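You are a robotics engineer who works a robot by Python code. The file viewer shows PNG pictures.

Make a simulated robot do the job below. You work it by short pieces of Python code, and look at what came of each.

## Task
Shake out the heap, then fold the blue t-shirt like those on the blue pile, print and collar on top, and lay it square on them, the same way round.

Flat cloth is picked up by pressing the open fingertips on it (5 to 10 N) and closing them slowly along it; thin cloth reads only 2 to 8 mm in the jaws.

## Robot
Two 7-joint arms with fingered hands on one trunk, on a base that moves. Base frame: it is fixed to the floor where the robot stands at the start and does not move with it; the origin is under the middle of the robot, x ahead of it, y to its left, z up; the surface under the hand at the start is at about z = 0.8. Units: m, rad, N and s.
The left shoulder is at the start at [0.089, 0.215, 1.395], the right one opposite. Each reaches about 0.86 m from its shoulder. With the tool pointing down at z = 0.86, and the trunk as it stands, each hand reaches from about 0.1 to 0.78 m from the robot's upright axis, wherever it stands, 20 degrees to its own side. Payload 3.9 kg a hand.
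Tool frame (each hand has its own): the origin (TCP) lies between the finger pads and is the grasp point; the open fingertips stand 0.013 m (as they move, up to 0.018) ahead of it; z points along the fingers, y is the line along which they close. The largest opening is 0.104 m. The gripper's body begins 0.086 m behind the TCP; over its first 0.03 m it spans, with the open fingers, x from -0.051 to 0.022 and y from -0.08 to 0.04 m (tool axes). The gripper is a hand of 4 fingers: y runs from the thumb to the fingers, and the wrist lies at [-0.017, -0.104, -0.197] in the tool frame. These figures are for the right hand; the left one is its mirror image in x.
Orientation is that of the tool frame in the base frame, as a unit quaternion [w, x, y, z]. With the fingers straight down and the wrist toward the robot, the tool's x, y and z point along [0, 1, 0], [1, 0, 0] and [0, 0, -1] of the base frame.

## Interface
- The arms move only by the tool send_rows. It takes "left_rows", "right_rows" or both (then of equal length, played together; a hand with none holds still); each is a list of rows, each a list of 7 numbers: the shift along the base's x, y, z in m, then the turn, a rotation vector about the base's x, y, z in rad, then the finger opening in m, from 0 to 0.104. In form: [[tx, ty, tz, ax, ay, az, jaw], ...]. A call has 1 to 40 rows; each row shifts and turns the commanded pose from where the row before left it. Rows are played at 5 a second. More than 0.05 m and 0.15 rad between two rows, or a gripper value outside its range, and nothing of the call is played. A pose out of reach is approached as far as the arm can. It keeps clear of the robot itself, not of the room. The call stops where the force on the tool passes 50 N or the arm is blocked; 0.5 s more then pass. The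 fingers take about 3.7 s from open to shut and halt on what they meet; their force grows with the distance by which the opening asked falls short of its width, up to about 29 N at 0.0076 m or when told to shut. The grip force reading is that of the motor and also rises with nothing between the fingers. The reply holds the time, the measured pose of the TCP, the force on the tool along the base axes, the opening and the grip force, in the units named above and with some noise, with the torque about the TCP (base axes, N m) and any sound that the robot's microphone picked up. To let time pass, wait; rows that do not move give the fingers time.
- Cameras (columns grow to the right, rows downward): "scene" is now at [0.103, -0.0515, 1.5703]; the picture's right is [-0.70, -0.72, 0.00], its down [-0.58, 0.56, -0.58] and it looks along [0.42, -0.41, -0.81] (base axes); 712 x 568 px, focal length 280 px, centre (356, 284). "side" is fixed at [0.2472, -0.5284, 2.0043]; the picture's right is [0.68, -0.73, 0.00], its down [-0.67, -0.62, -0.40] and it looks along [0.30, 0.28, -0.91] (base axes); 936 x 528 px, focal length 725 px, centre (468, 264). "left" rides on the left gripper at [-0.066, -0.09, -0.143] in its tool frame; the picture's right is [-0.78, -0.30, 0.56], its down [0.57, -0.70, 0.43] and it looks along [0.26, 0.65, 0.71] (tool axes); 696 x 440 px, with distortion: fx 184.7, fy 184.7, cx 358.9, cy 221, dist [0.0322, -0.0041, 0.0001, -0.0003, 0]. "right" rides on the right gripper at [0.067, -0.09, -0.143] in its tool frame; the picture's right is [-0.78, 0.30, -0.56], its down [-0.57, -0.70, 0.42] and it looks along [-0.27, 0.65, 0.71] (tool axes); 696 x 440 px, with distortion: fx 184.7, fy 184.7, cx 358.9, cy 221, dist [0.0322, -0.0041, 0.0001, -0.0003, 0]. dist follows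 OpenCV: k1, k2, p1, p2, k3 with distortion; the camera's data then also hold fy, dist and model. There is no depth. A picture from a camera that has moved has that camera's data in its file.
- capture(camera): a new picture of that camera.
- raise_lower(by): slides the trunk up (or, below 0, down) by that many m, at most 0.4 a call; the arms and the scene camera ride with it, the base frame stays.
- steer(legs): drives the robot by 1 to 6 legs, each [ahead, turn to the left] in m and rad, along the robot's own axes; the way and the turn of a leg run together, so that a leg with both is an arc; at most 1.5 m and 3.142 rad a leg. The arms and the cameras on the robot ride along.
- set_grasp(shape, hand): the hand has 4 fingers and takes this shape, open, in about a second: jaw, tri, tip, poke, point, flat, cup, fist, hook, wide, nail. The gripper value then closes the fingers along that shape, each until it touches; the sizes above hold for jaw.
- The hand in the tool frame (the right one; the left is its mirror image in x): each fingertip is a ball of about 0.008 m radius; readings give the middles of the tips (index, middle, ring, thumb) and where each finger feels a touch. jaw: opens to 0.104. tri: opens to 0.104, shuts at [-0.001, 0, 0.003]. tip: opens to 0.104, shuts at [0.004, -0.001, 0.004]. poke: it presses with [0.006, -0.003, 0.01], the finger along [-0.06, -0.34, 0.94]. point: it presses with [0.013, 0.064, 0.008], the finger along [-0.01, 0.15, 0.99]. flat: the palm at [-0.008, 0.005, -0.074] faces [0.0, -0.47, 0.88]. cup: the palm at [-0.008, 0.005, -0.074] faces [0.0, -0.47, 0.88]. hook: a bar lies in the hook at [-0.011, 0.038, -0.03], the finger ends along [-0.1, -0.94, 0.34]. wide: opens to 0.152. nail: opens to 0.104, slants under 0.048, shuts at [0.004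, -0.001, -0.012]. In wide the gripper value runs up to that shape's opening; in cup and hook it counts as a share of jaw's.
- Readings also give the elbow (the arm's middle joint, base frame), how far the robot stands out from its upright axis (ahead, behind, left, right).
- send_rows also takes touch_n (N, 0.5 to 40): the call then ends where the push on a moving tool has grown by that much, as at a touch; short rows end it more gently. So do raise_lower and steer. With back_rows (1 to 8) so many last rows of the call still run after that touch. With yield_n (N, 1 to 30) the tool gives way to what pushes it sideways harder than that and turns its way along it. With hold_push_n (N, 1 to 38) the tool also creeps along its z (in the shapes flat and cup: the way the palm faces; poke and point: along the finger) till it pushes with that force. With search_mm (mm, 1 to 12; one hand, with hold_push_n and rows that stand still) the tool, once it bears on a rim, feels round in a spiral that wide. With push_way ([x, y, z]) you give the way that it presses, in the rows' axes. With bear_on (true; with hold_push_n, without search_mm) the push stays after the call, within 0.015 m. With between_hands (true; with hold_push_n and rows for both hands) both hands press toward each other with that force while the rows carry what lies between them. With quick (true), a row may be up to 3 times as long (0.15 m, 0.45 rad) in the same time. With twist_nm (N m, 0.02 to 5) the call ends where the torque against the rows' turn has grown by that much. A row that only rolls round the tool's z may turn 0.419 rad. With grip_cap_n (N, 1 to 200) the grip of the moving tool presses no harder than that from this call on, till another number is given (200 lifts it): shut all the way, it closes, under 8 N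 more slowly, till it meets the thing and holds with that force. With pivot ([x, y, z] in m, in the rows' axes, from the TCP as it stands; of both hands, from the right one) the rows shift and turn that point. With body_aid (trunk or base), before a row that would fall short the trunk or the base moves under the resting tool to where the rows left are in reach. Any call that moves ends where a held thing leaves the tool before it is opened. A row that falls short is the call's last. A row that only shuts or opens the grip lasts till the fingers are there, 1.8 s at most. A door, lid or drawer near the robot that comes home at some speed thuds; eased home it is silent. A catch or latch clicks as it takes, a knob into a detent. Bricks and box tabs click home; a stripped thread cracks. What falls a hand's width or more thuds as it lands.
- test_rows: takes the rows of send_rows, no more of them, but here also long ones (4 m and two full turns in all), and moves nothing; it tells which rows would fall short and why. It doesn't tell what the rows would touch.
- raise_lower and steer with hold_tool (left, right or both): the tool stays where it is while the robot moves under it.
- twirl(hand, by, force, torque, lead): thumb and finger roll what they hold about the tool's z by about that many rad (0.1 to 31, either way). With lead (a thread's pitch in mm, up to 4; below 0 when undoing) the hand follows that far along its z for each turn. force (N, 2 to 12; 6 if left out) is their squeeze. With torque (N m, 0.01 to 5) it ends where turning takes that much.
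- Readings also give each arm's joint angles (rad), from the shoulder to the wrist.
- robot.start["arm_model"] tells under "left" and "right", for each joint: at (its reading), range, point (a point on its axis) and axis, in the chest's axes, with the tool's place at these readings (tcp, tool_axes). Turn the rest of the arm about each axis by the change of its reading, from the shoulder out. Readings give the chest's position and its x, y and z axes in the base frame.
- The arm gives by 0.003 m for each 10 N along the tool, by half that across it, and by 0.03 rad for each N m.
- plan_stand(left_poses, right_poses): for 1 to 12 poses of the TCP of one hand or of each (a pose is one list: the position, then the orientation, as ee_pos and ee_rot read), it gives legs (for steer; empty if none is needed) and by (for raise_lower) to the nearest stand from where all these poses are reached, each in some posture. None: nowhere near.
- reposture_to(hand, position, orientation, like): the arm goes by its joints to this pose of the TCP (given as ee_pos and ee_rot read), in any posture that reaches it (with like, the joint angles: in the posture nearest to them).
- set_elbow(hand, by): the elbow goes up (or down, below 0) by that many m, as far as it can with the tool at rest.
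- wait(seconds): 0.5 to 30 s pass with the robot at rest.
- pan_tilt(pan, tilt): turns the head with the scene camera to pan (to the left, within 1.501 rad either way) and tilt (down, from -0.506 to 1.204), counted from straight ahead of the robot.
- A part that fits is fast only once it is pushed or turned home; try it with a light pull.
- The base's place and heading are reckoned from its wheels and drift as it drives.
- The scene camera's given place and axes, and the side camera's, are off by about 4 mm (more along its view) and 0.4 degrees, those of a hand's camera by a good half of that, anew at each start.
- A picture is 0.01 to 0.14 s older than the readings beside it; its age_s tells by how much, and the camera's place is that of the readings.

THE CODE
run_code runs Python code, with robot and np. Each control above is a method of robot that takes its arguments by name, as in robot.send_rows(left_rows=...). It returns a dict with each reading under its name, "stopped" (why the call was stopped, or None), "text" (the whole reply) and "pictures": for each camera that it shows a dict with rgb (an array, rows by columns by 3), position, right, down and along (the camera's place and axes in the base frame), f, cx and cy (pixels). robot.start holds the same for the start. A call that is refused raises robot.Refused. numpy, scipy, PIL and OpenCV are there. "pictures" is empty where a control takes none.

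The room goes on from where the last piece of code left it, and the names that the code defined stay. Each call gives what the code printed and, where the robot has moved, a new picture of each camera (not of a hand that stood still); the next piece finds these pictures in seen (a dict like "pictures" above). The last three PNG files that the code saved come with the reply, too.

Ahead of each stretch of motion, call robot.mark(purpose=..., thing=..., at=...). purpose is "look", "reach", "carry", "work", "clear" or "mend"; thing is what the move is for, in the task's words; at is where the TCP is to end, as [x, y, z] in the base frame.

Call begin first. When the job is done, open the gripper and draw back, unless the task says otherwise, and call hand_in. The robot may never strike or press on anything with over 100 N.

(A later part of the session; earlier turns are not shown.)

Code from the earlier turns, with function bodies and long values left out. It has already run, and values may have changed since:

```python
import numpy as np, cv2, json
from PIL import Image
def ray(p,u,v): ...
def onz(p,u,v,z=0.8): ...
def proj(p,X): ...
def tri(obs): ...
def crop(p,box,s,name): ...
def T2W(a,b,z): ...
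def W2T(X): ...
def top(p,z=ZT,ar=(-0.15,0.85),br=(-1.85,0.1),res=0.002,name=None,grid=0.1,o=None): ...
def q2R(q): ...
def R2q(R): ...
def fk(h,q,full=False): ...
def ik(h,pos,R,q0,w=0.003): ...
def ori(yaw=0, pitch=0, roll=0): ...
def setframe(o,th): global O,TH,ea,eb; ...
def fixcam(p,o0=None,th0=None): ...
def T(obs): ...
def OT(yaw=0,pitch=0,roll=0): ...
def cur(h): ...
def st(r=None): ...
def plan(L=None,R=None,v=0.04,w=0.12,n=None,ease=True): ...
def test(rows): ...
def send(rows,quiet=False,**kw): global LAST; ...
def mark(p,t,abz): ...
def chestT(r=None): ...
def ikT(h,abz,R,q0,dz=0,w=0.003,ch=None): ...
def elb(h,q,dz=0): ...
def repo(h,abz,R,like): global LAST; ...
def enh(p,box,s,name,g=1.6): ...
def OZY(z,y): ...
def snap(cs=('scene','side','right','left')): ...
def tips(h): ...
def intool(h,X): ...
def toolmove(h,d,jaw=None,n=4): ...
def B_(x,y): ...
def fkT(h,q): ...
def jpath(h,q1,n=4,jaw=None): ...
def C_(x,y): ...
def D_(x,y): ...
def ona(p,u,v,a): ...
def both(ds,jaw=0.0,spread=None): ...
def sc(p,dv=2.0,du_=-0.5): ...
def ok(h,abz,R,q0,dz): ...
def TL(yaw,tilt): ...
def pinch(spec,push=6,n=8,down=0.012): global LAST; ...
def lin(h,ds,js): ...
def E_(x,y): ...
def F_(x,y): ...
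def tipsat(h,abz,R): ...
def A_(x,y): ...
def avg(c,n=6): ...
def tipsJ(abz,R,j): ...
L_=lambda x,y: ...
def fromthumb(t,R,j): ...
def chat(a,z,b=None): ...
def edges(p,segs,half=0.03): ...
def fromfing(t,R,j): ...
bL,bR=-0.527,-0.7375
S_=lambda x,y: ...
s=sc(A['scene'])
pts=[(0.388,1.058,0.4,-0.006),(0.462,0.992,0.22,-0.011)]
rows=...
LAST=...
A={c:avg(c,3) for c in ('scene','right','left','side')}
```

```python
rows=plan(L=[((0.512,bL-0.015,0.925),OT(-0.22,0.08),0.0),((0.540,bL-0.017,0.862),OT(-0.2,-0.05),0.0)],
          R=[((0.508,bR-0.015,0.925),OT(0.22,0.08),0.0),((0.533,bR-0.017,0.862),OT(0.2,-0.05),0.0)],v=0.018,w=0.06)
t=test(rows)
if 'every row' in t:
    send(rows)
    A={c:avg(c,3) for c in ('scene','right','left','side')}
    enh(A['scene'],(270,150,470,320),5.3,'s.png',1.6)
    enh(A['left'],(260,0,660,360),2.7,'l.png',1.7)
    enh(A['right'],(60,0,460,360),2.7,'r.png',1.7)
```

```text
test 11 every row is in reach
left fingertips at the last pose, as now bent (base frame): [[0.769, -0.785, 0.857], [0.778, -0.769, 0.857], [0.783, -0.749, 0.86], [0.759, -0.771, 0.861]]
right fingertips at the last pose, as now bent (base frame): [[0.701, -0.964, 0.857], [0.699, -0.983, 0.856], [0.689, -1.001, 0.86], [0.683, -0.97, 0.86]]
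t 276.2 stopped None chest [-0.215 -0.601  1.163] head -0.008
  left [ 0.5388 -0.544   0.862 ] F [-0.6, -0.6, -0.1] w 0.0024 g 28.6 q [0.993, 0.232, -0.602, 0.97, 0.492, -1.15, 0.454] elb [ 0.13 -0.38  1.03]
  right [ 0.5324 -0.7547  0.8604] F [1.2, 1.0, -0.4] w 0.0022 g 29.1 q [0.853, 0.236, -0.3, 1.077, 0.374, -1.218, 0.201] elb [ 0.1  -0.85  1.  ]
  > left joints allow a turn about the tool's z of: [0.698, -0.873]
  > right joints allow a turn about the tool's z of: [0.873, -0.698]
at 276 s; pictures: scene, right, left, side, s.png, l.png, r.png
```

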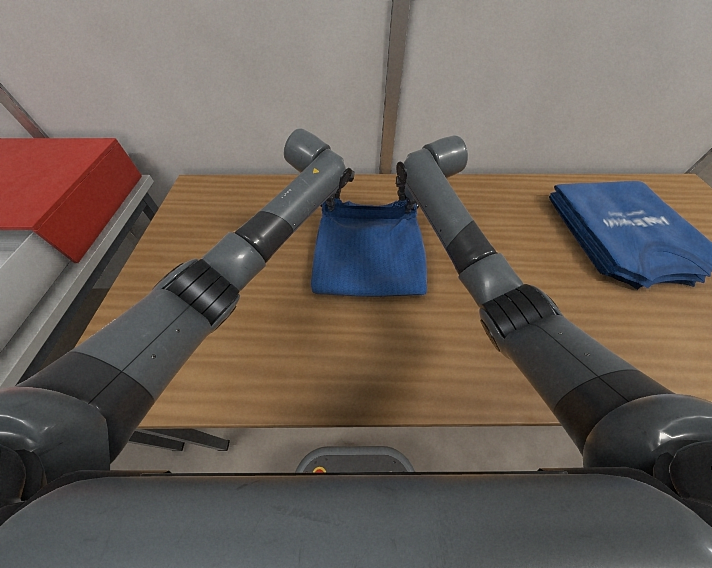

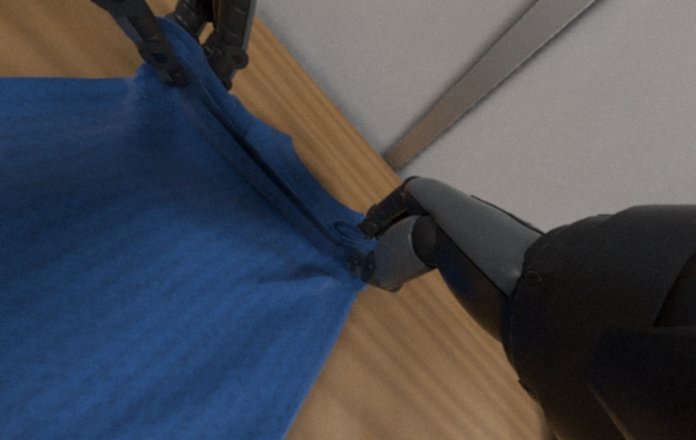

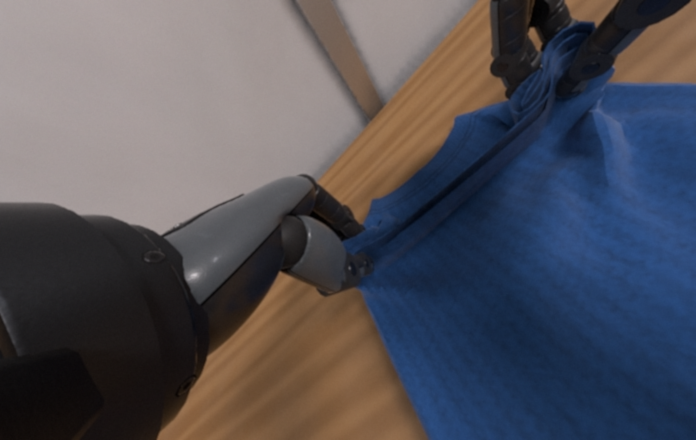

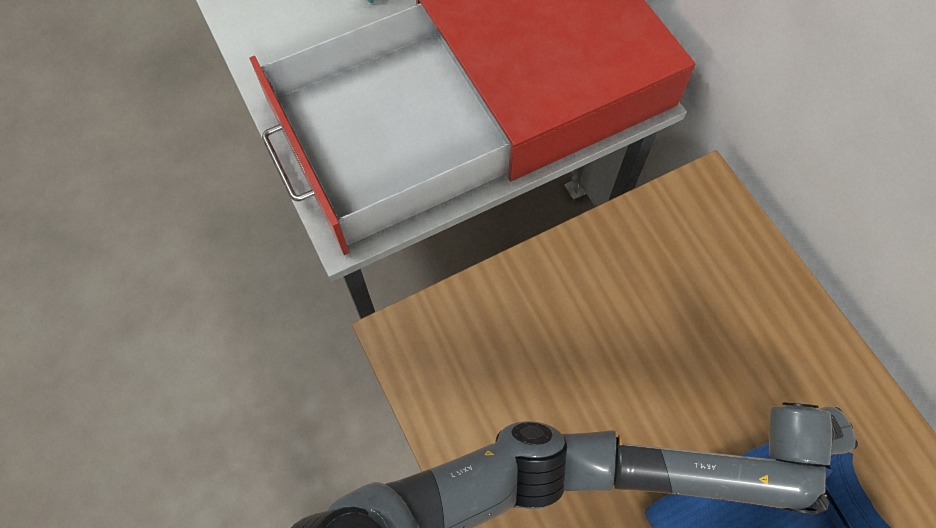

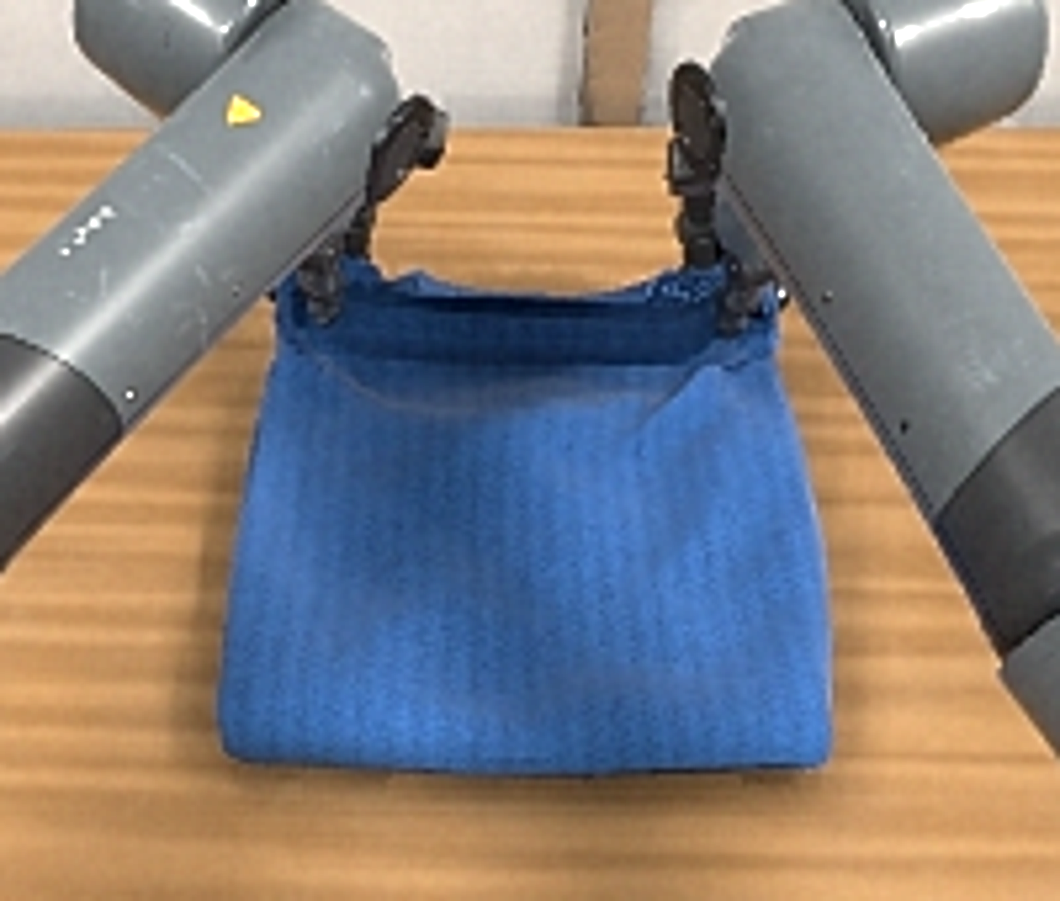

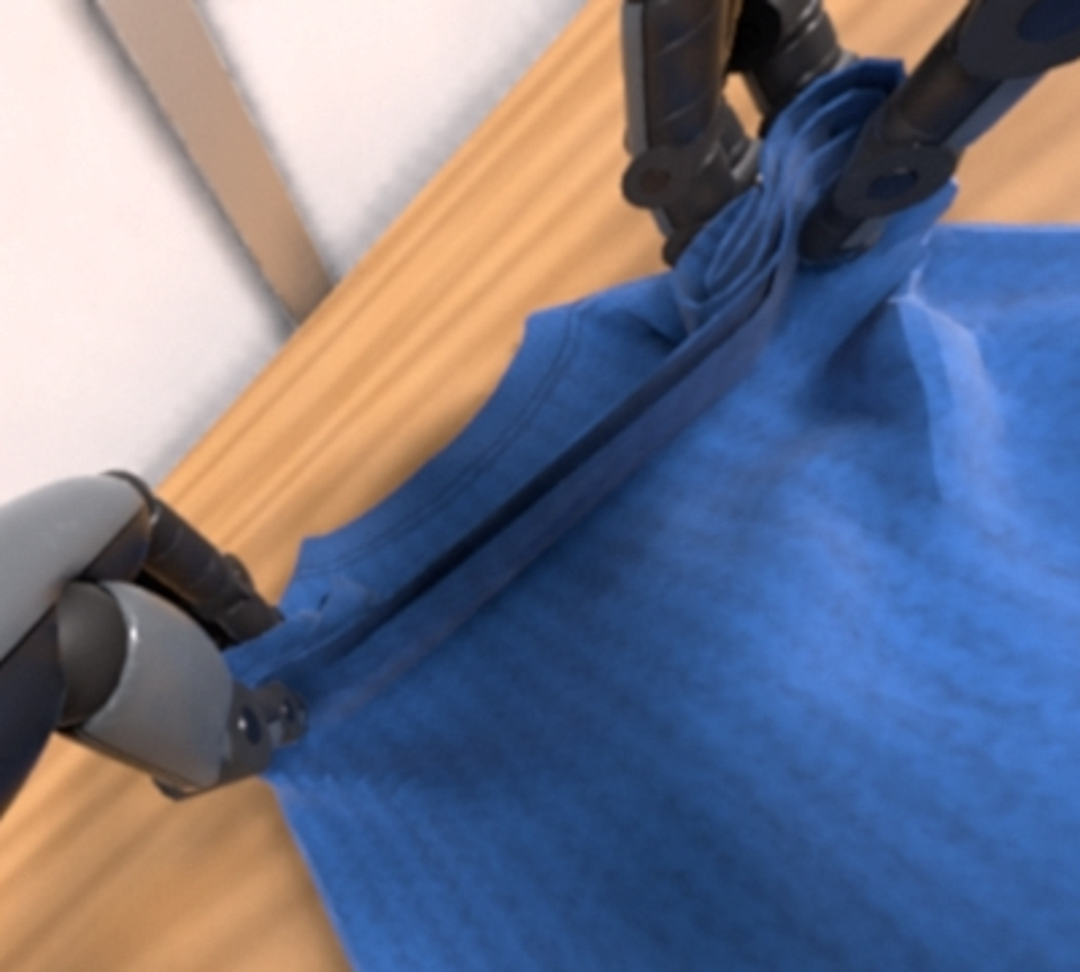

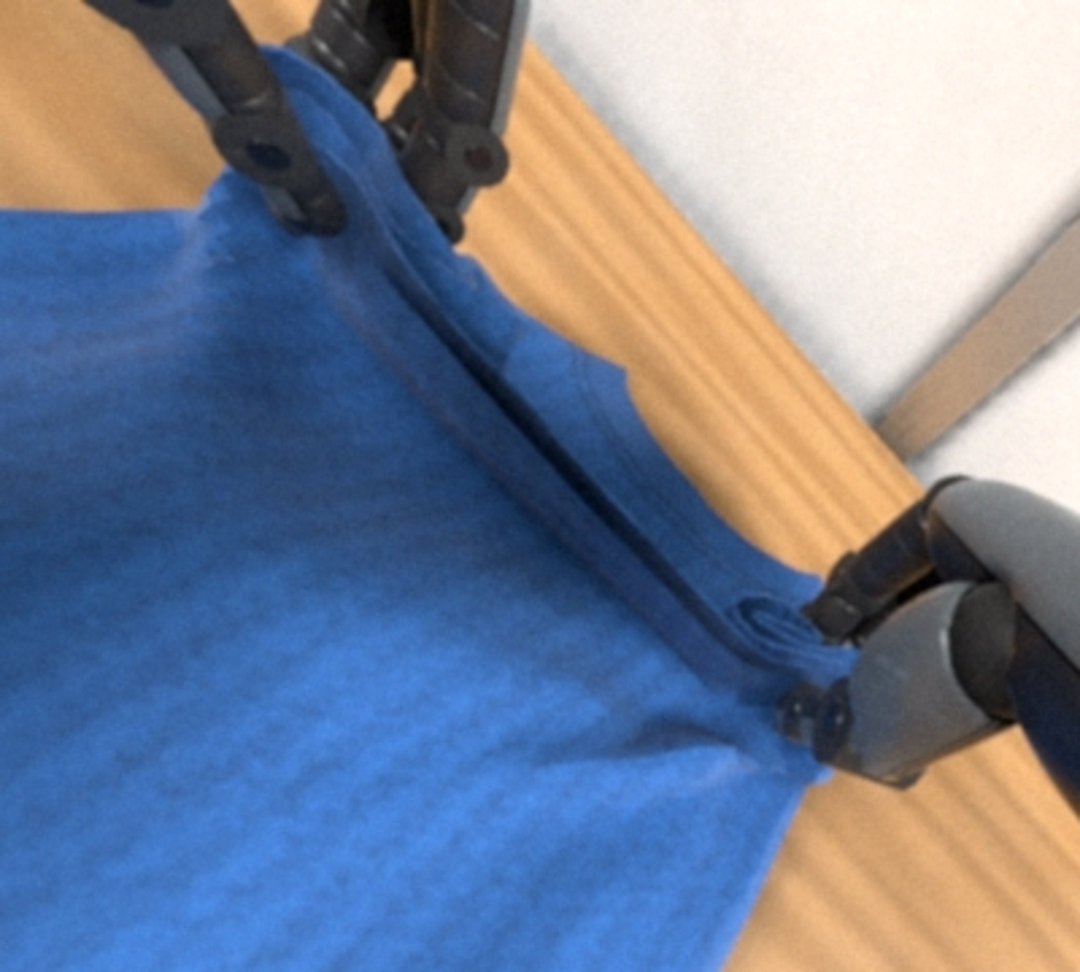

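```python
s=sc(A['scene']);l=A['left'];r=A['right']
S_=lambda x,y:(s,270+x/5.3,150+y/5.3);L_=lambda x,y:(l,260+x/2.7,y/2.7);R_=lambda x,y:(r,60+x/2.7,y/2.7)
print('Lneck',T([L_(303,538),R_(627,370)]),'Rneck',T([L_(528,316),R_(820,575)]),np.round(W2T(onz(*L_(528,316),0.808)),3))
for nm,(x,y) in [('foldL',(228,755)),('foldM',(520,772)),('foldR',(826,762))]: print(nm,np.round(W2T(onz(*S_(x,y),0.812)),3))
for nm,(x,y) in [('L1',(220,710)),('L2',(243,500)),('L3',(277,350)),('R1',(832,700)),('R2',(818,520)),('R3',(778,360))]: print(nm,np.round(W2T(onz(*S_(x,y),0.83)),3))
for cz in(1.164,1.11,1.07):
  for (a,z,p) in((0.57,0.82,-0.15),(0.585,0.82,-0.15),(0.55,0.82,-0.3)):
    for h,b,yw in(('right',-0.75,0.1),('left',-0.548,-0.1)):
        o=ikT(h,(a,b,z),OT(yw,p),LAST[h+'_joint angles'],dz=cz-1.164);print(cz,a,z,p,h,np.round(o[0],2),round(o[1],3),elb(h,o[0],cz-1.164))
print([x for x in LAST['text'].split('\n') if x.startswith(('stands','trunk'))])
```

```text
Lneck (array([ 0.636, -0.592,  0.807]), [array([-0.8, -0.9]), array([-0.9,  0.8])]) Rneck (array([ 0.621, -0.739,  0.819]), [array([-0.6, -0.8]), array([-0.7,  0.5])]) [ 0.629 -0.746  0.808]
foldL [ 0.284 -0.504  0.812]
foldM [ 0.274 -0.635  0.812]
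foldR [ 0.278 -0.773  0.812]
L1 [ 0.296 -0.502  0.83 ]
L2 [ 0.424 -0.503  0.83 ]
L3 [ 0.535 -0.513  0.83 ]
R1 [ 0.299 -0.775  0.83 ]
R2 [ 0.408 -0.785  0.83 ]
R3 [ 0.524 -0.782  0.83 ]
1.164 0.57 0.82 -0.15 right [ 1.26  0.21 -0.91  0.35  0.98 -0.91  0.27] 0.002 [ 0.15 -0.8   1.1 ]
1.164 0.57 0.82 -0.15 left [ 1.37  0.13 -1.45  0.36  1.38 -0.83  0.52] 0.008 [ 0.15 -0.44  1.11]
1.164 0.585 0.82 -0.15 right [ 1.33  0.25 -1.36  0.36  1.41 -0.82  0.32] 0.012 [ 0.15 -0.8   1.11]
1.164 0.585 0.82 -0.15 left [ 1.39  0.14 -1.56  0.36  1.48 -0.79  0.52] 0.018 [ 0.15 -0.44  1.11]
1.164 0.55 0.82 -0.3 right [ 1.33  0.25 -1.24  0.36  1.35 -1.    0.28] 0.008 [ 0.15 -0.8   1.11]
1.164 0.55 0.82 -0.3 left [ 1.4   0.14 -1.45  0.37  1.46 -0.97  0.46] 0.015 [ 0.15 -0.45  1.11]
1.11 0.57 0.82 -0.15 right [ 1.21  0.18 -0.38  0.51  0.5  -1.12  0.23] 0.0 [ 0.15 -0.8   1.04]
1.11 0.57 0.82 -0.15 left [ 1.38  0.12 -1.02  0.36  1.02 -0.99  0.45] 0.002 [ 0.15 -0.45  1.07]
1.11 0.585 0.82 -0.15 right [ 1.37  0.26 -1.11  0.36  1.22 -0.95  0.28] 0.004 [ 0.16 -0.8   1.07]
1.11 0.585 0.82 -0.15 left [ 1.46  0.16 -1.44  0.36  1.43 -0.9   0.48] 0.011 [ 0.16 -0.44  1.08]
1.11 0.55 0.82 -0.3 right [ 1.36  0.23 -0.86  0.36  1.02 -1.16  0.24] 0.002 [ 0.16 -0.79  1.07]
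1.11 0.55 0.82 -0.3 left [ 1.46  0.15 -1.32  0.37  1.4  -1.08  0.44] 0.008 [ 0.16 -0.45  1.08]
1.07 0.57 0.82 -0.15 right [ 1.22  0.2  -0.34  0.6   0.47 -1.22  0.23] 0.0 [ 0.15 -0.81  1.  ]
1.07 0.57 0.82 -0.15 left [ 1.37  0.12 -0.69  0.42  0.72 -1.12  0.41] 0.0 [ 0.16 -0.44  1.03]
1.07 0.585 0.82 -0.15 right [ 1.39  0.24 -0.82  0.35  0.97 -1.06  0.24] 0.002 [ 0.16 -0.79  1.04]
1.07 0.585 0.82 -0.15 left [ 1.5   0.17 -1.34  0.36  1.38 -0.98  0.46] 0.007 [ 0.16 -0.45  1.06]
1.07 0.55 0.82 -0.3 right [ 1.37  0.2  -0.53  0.37  0.73 -1.27  0.2 ] 0.001 [ 0.16 -0.79  1.04]
1.07 0.55 0.82 -0.3 left [ 1.5   0.16 -1.22  0.37  1.33 -1.16  0.42] 0.005 [ 0.16 -0.45  1.06]
['trunk travel left (down, up): [-0.616, 0.324]', 'stands out: [0.81, 0.24, 0.3, 0.32]']
at 276 s; pictures: none, as the robot has not moved
```

```python
pl=W2T(cur('left')[0]);pr_=W2T(cur('right')[0])
mark('work','blue t-shirt half fold',pr_+[0.027,0,0.008])
rows=plan(L=[(pl+[0.012,0,-0.004],None,0.022),(pl+[0.027,0,0.006],None,0.05)],R=[(pr_+[0.012,0,-0.004],None,0.022),(pr_+[0.027,0,0.006],None,0.05)],n=10,ease=False)
t=test(rows)
if 'every row' in t:
    send(rows)
    A={c:avg(c,3) for c in ('scene','right','left','side')}
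    enh(A['scene'],(270,150,470,320),5.3,'s.png',1.6)
    enh(A['left'],(260,0,660,360),2.7,'l.png',1.8)
    enh(A['right'],(60,0,460,360),2.7,'r.png',1.8)
```

```text
test 10 every row is in reach
left fingertips at the last pose, as now bent (base frame): [[0.794, -0.794, 0.863], [0.804, -0.777, 0.863], [0.808, -0.757, 0.866], [0.784, -0.778, 0.867]]
right fingertips at the last pose, as now bent (base frame): [[0.727, -0.973, 0.863], [0.724, -0.992, 0.862], [0.714, -1.009, 0.866], [0.708, -0.978, 0.865]]
t 278.7 stopped None chest [-0.215 -0.601  1.163] head -0.008
  left [ 0.5666 -0.5441  0.868 ] F [0.1, 0.5, -0.3] w 0.0486 g 0.0 q [1.136, 0.176, -0.609, 0.709, 0.564, -1.056, 0.382] elb [ 0.14 -0.41  1.06]
  right [ 0.5597 -0.7547  0.8667] F [1.0, -0.1, -0.7] w 0.0481 g 0.0 q [0.983, 0.223, -0.307, 0.869, 0.421, -1.143, 0.162] elb [ 0.12 -0.83  1.03]
  > left joints allow a turn about the tool's z of: [0.349, -0.524]
  > right joints allow a turn about the tool's z of: [0.873, -0.524]
at 279 s; pictures: scene, right, left, side, s.png, l.png, r.png
```

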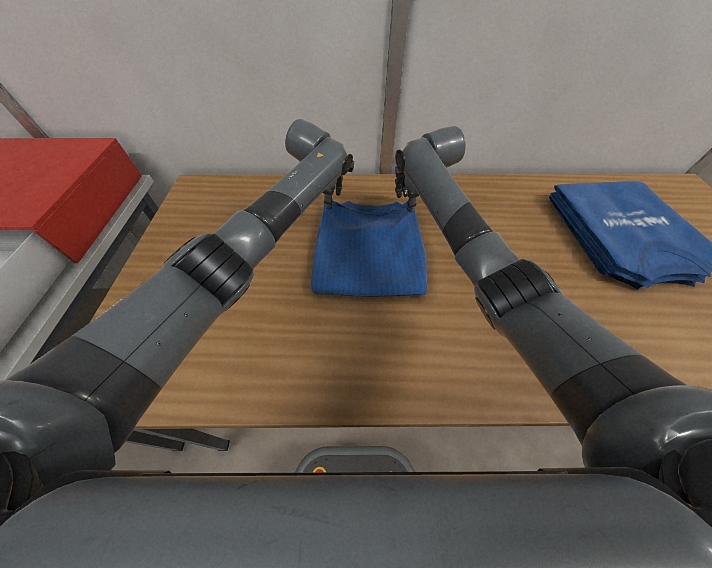

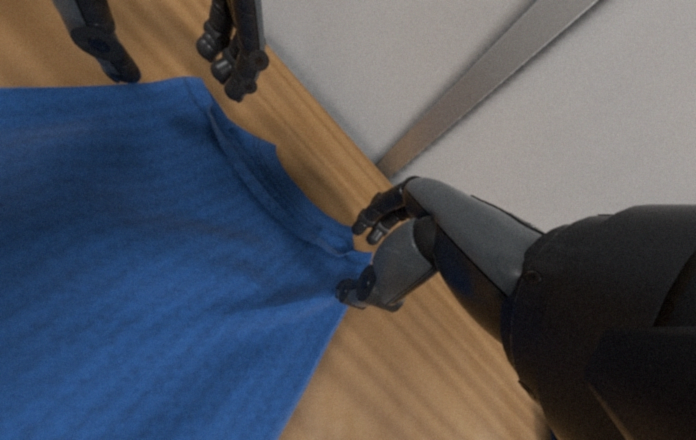

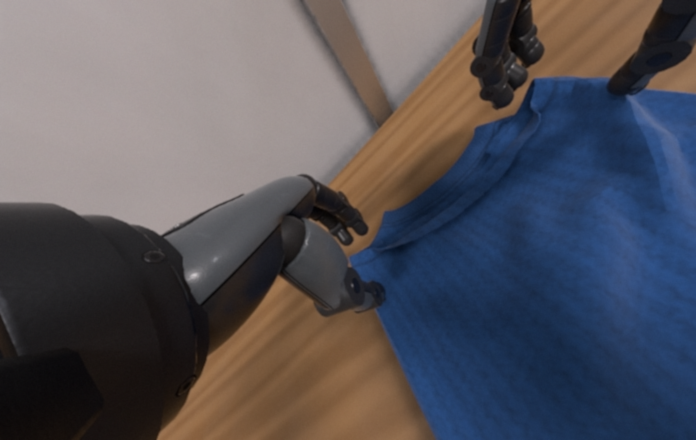

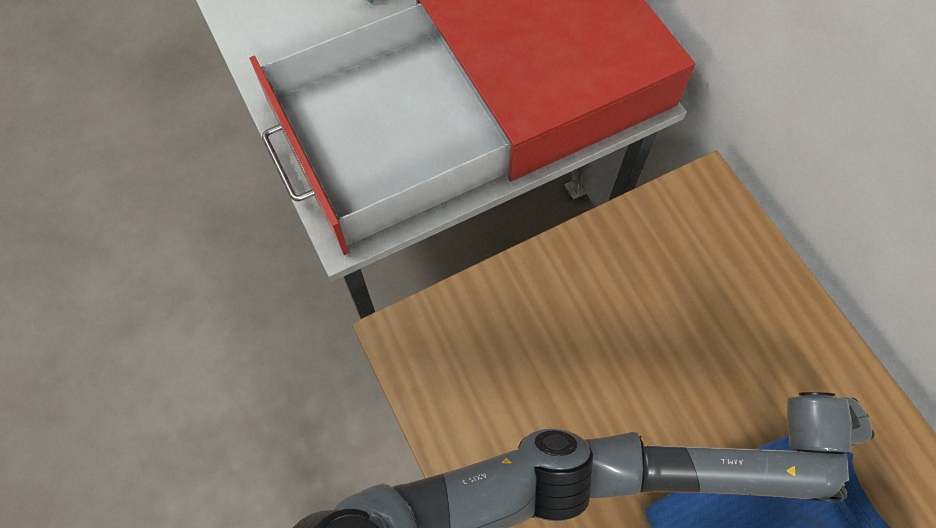

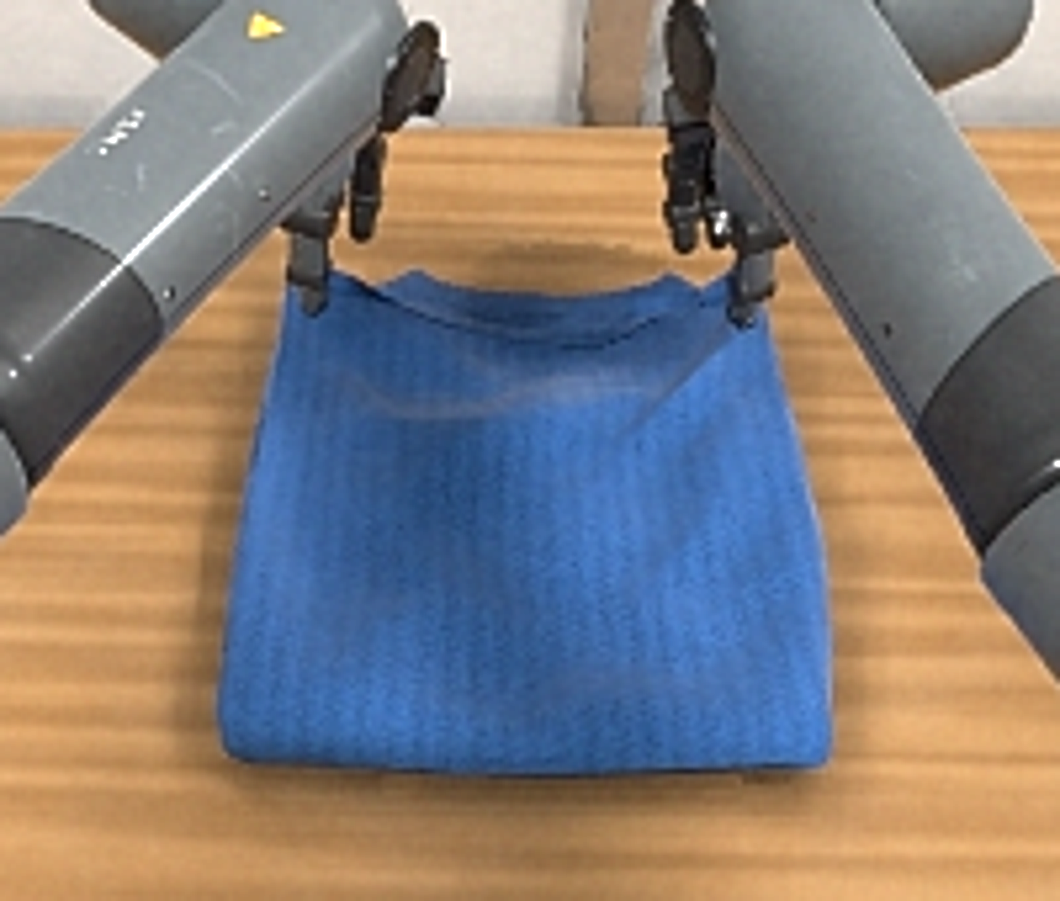

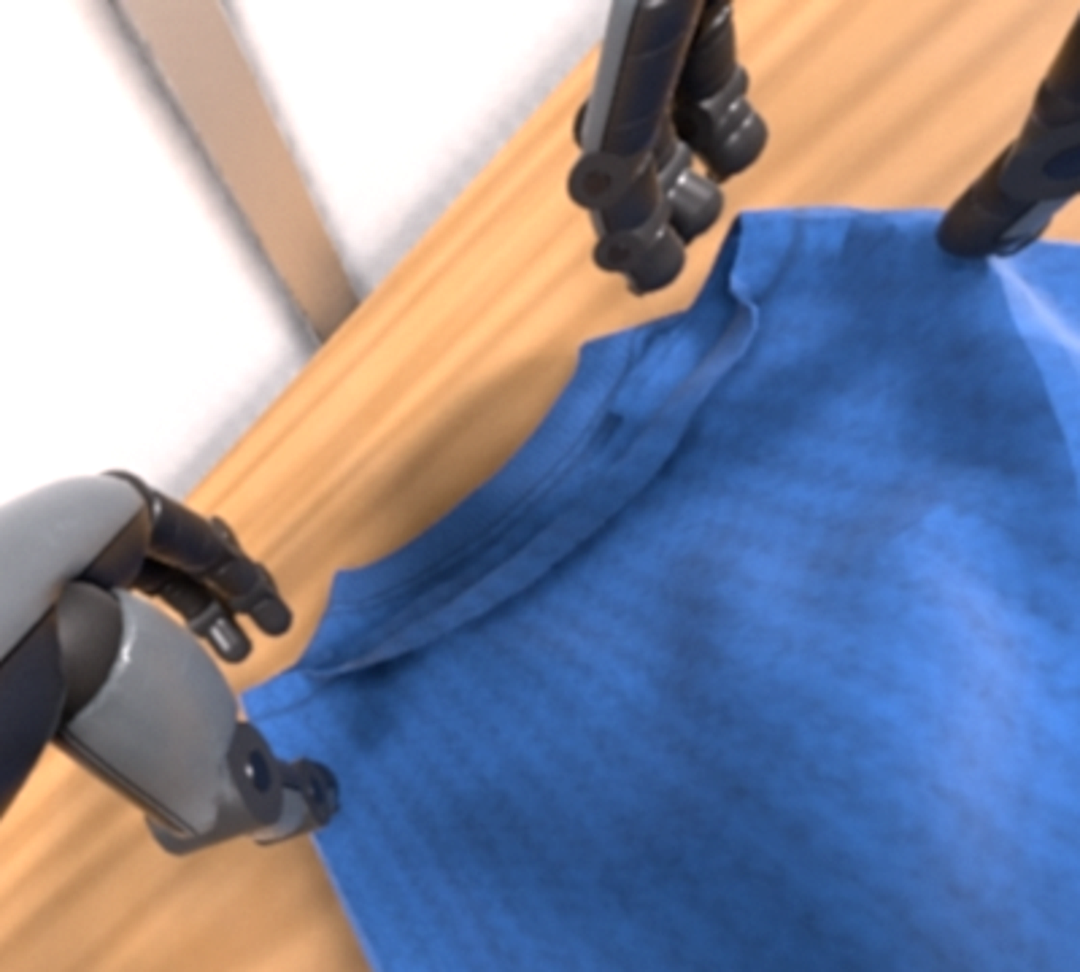

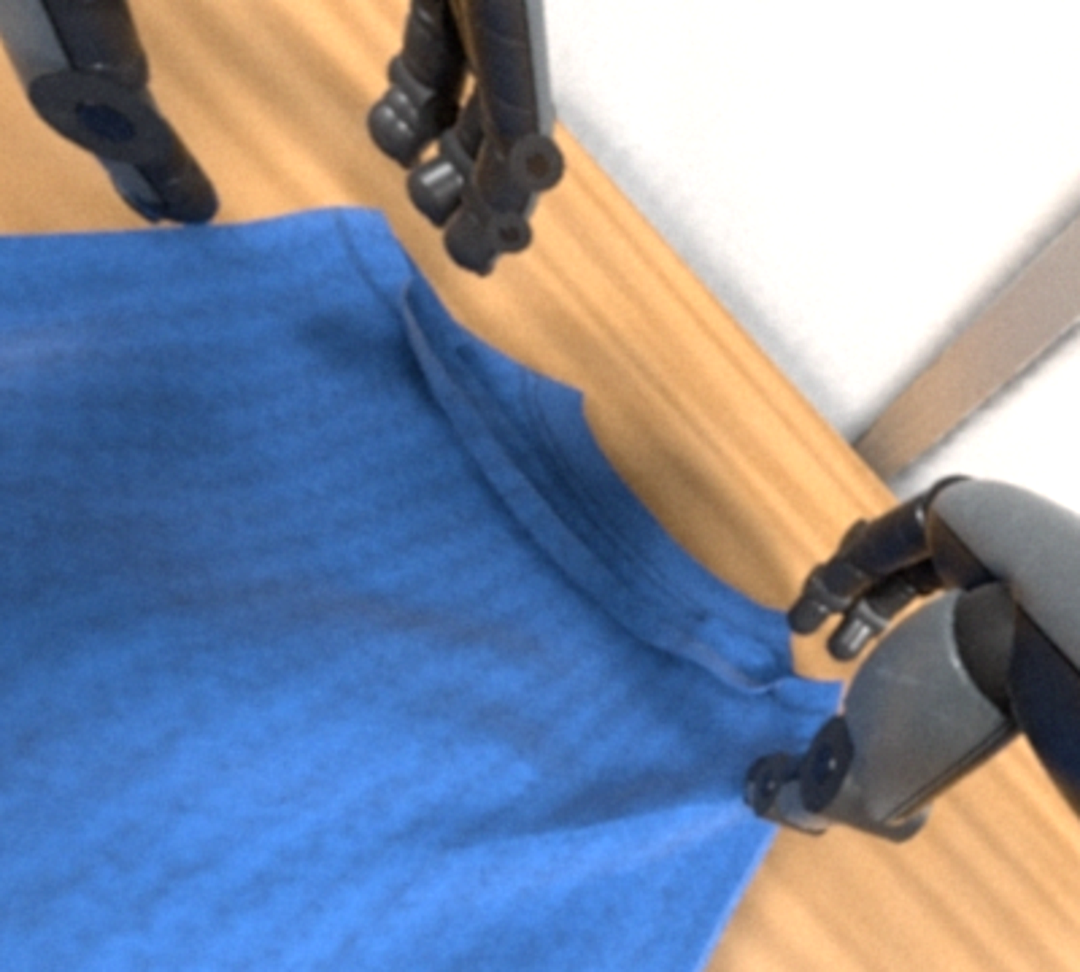

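```python
s=sc(A['scene']);l=A['left'];r=A['right']
S_=lambda x,y:(s,270+x/5.3,150+y/5.3);L_=lambda x,y:(l,260+x/2.7,y/2.7);R_=lambda x,y:(r,60+x/2.7,y/2.7)
print('Lneck',T([L_(337,572),R_(583,391)]),'Rneck',T([L_(582,346),R_(790,612)]),np.round(W2T(onz(*L_(582,346),0.808)),3))
print('Lhem',T([L_(243,693),R_(383,212)]),'Rhem',T([L_(740,213),R_(840,683)]))
print('Lcurl',T([L_(305,672),R_(410,283)]),'Rcurl',T([L_(735,285),R_(775,683)]))
print('R shoulder edge',np.round(W2T(onz(*L_(688,310),0.808)),3),'L shoulder edge',np.round(W2T(onz(*R_(455,320),0.808)),3))
for h in('left','right'):print(np.round([W2T(t) for t in tips(h)],4))
im=np.hstack([top(l,z=0.825,ar=(0.42,0.68),br=(-0.85,-0.45),res=0.0007,grid=0.05),top(r,z=0.825,ar=(0.42,0.68),br=(-0.85,-0.45),res=0.0007,grid=0.05)])
Image.fromarray(np.clip(im*1.5,0,255).astype(np.uint8)).save('t.png')
enh(A['left'],(440,40,620,160),6,'l.png',2.0)
enh(A['right'],(130,30,310,180),6,'r.png',2.0)
```

```text
Lneck (array([ 0.632, -0.592,  0.811]), [array([-1.1, -1.3]), array([-1.5,  1. ])]) Rneck (array([ 0.622, -0.74 ,  0.815]), [array([-1.1, -1.3]), array([-1.1,  0.9])]) [ 0.625 -0.744  0.808]
Lhem (array([ 0.594, -0.529,  0.849]), [array([-1.4, -2. ]), array([-2.7,  1.4])]) Rhem (array([ 0.586, -0.769,  0.853]), [array([-0.1, -0.1]), array([-0.1,  0.1])])
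Lcurl (array([ 0.58 , -0.555,  0.848]), [array([-1.5, -2. ]), array([-2.7,  1.4])]) Rcurl (array([ 0.569, -0.748,  0.848]), [array([1. , 0.9]), array([ 0.8, -0.7])])
R shoulder edge [ 0.6   -0.771  0.808] L shoulder edge [ 0.615 -0.539  0.808]
[[ 0.5957 -0.5608  0.8622]
 [ 0.6004 -0.5401  0.8624]
 [ 0.6043 -0.5195  0.8649]
 [ 0.5342 -0.5376  0.8668]]
[[ 0.589  -0.7379  0.8614]
 [ 0.5939 -0.7582  0.8618]
 [ 0.5972 -0.7788  0.8641]
 [ 0.5274 -0.7612  0.8654]]
at 279 s; pictures: t.png, l.png, r.png
```

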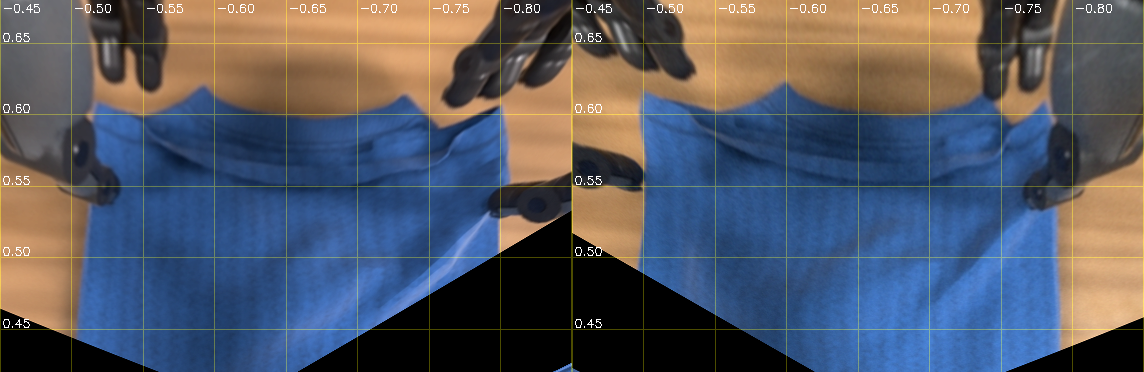

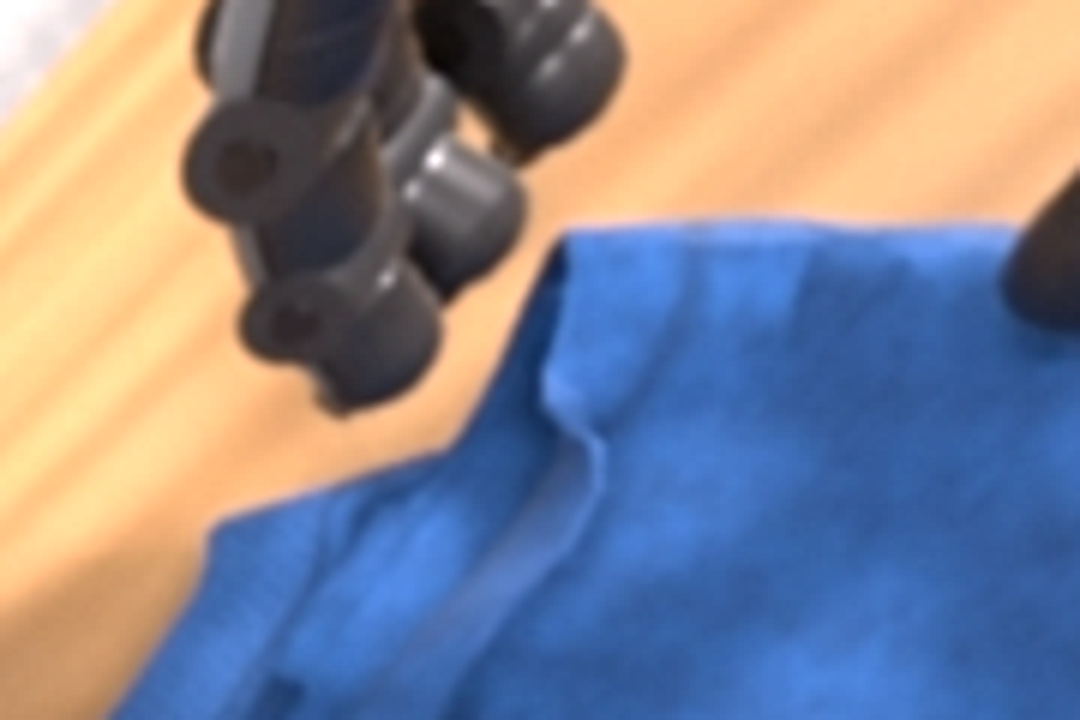

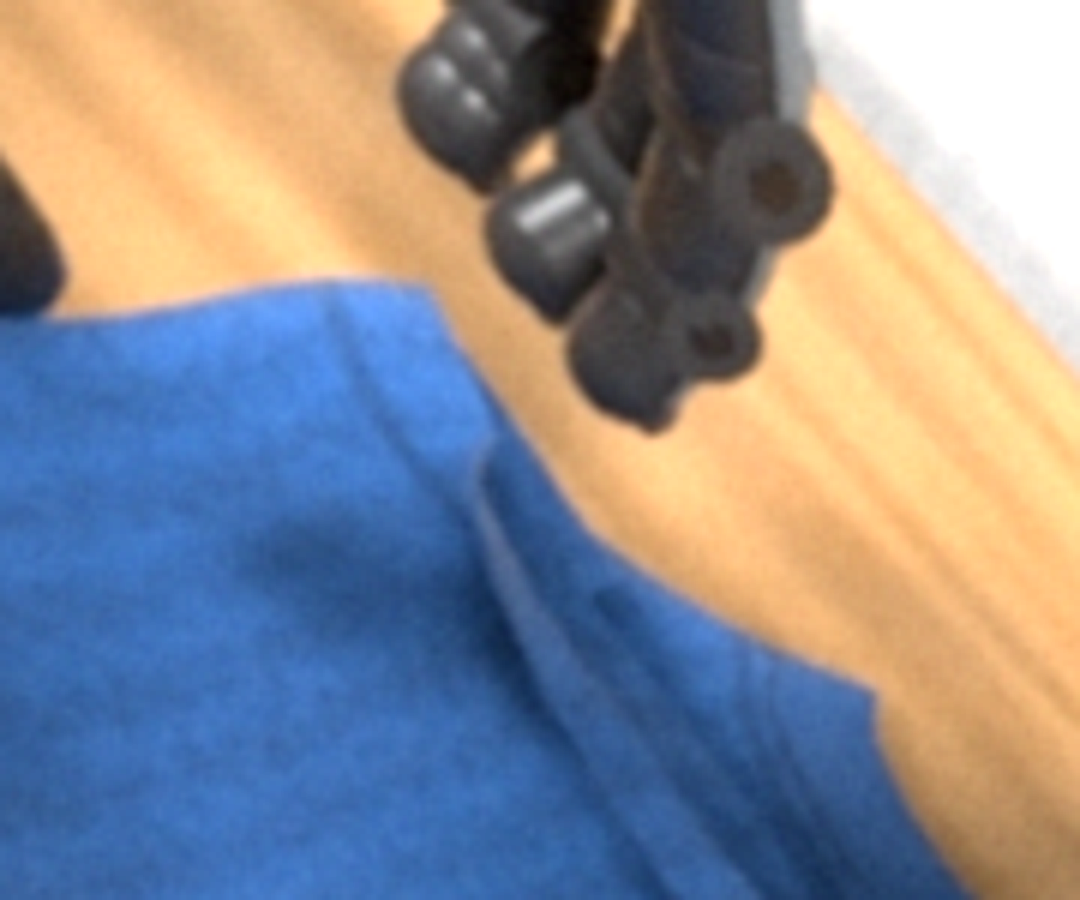

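```python
GO=OT(0,-0.15)
jL,jR=0.072,0.08
gL=fromthumb((0.545,-0.545,0.875),GO,jL);gR=fromthumb((0.538,-0.755,0.875),GO,jR)
print(gL,gR);print(tipsJ(gR,GO,jR))
mark('reach','folded blue t-shirt, shoulder corners',(gR[0],gR[1],0.818))
LAST=robot.steer(legs=[[0.03,0]]);st()
A={c:avg(c,2) for c in ('scene',)}
edges(sc(A['scene']),[('a',0,(-0.35,-0.9),1),('b',0,(0.35,0.6),-1),('a',0.777,(-0.95,-1.15),-1)])
rows=plan(L=[(gL,GO,jL)],R=[(gR,GO,jR)],n=7)
t=test(rows)
```

```text
[ 0.58895424 -0.545       0.87139104] [ 0.58590933 -0.755       0.87079328]
[[ 0.6328 -0.745   0.8597]
 [ 0.6328 -0.766   0.8597]
 [ 0.6334 -0.787   0.8636]
 [ 0.538  -0.755   0.875 ]]
t 280.6 stopped None chest [-0.185 -0.601  1.163] head -0.004
  left [ 0.5973 -0.5443  0.8664] F [0.1, 0.3, 0.4] w 0.0486 g 0.0 q [1.134, 0.176, -0.609, 0.709, 0.564, -1.054, 0.382] elb [ 0.17 -0.41  1.06]
  right [ 0.5903 -0.7554  0.8657] F [1.1, -0.8, -0.3] w 0.0483 g 0.0 q [0.991, 0.222, -0.307, 0.855, 0.426, -1.145, 0.161] elb [ 0.16 -0.83  1.03]
a 0 at -0.625 -> -0.0044 slope 0.0032 n 14 sd 0.0004
b 0 at 0.475 -> 0.0007 slope 0.0146 n 14 sd 0.0009
a 0.777 at -1.058 -> 0.7808 slope 0.0079 n 13 sd 0.0004
test 7 every row is in reach
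left fingertips at the last pose, as now bent (base frame): [[0.836, -0.809, 0.863], [0.844, -0.79, 0.863], [0.851, -0.77, 0.866], [0.779, -0.779, 0.874]]
right fingertips at the last pose, as now bent (base frame): [[0.772, -0.988, 0.863], [0.766, -1.009, 0.863], [0.759, -1.028, 0.866], [0.708, -0.977, 0.874]]
at 281 s; pictures: scene, right, left, side
```

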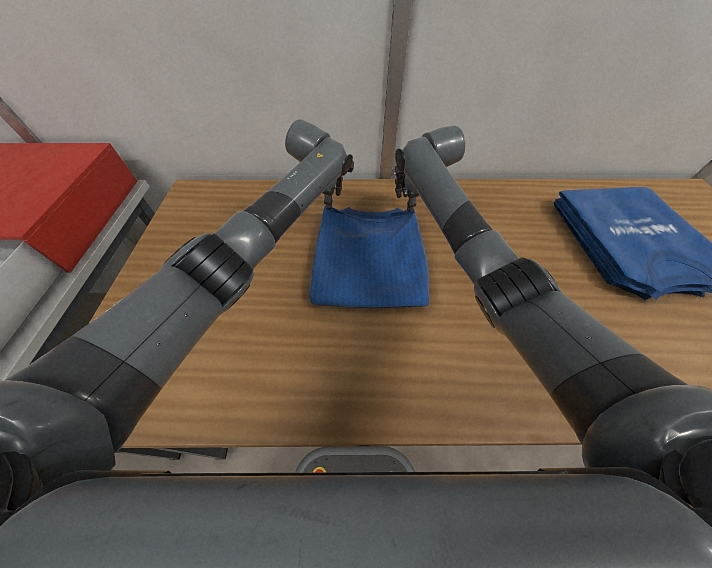

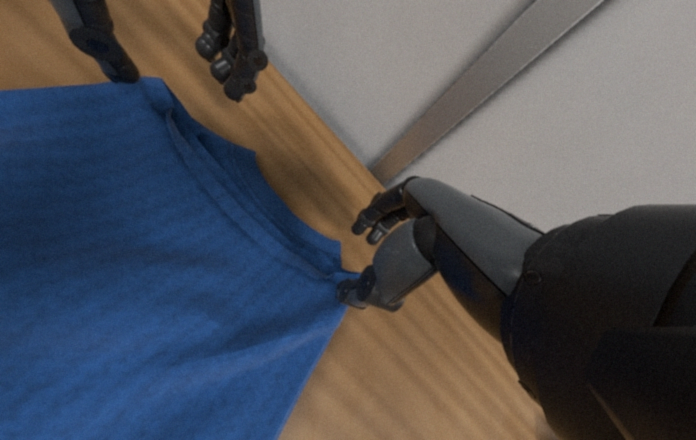

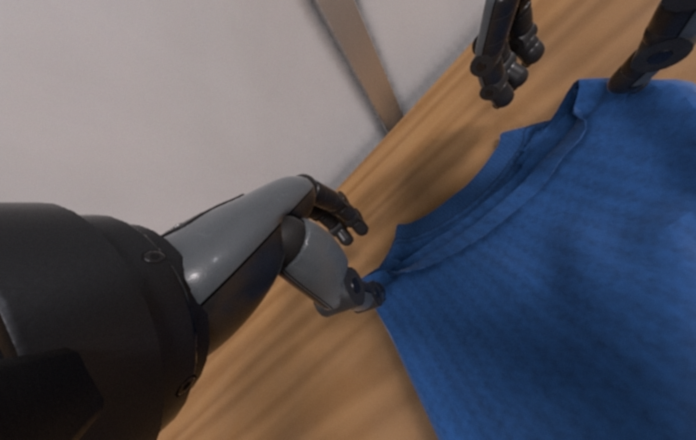

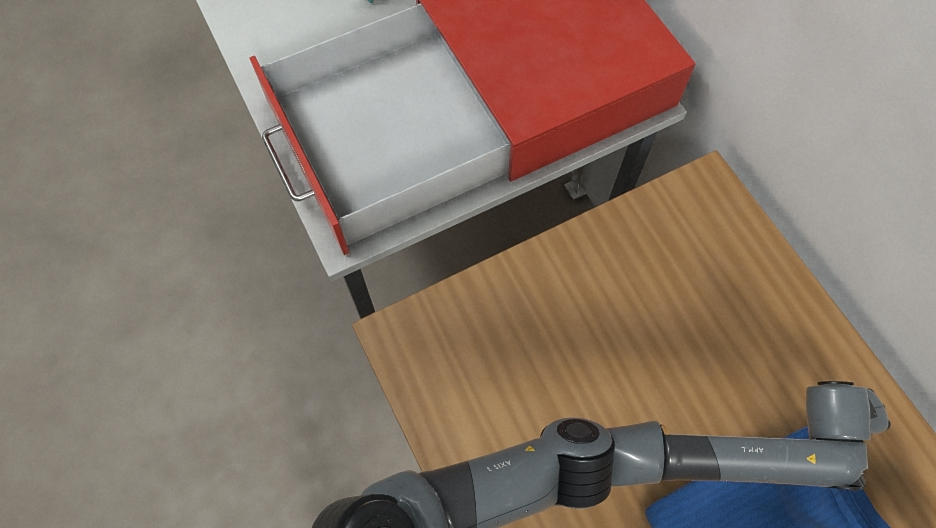

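```python
send(rows,quiet=True)
LAST=robot.raise_lower(by=-0.04);st()
for h in('left','right'):print(np.round([W2T(t) for t in tips(h)],4))
A={c:avg(c,3) for c in ('scene','right','left')}
enh(A['scene'],(270,150,470,320),5.3,'s.png',1.6)
enh(A['left'],(300,0,660,340),3,'l.png',1.8)
enh(A['right'],(60,0,420,340),3,'r.png',1.8)
```

```text
t 283.5 stopped None chest [-0.186 -0.601  1.123] head -0.004
  left [ 0.5883 -0.5448  0.8328] F [0.1, 0.5, -0.2] w 0.0702 g 0.0 q [1.223, 0.12, -0.627, 0.572, 0.539, -1.148, 0.569] elb [ 0.18 -0.43  1.05]
  right [ 0.5849 -0.7552  0.8318] F [0.9, -0.2, -0.1] w 0.0799 g 0.0 q [1.077, 0.19, -0.332, 0.735, 0.361, -1.229, 0.363] elb [ 0.17 -0.82  1.01]
[[ 0.6313 -0.5559  0.8226]
 [ 0.631  -0.534   0.823 ]
 [ 0.6313 -0.5117  0.8255]
 [ 0.543  -0.5449  0.8366]]
[[ 0.6304 -0.7432  0.8208]
 [ 0.6318 -0.7657  0.8206]
 [ 0.6329 -0.7893  0.8242]
 [ 0.5362 -0.7554  0.8361]]
at 284 s; pictures: scene, right, left, side, s.png, l.png, r.png
```

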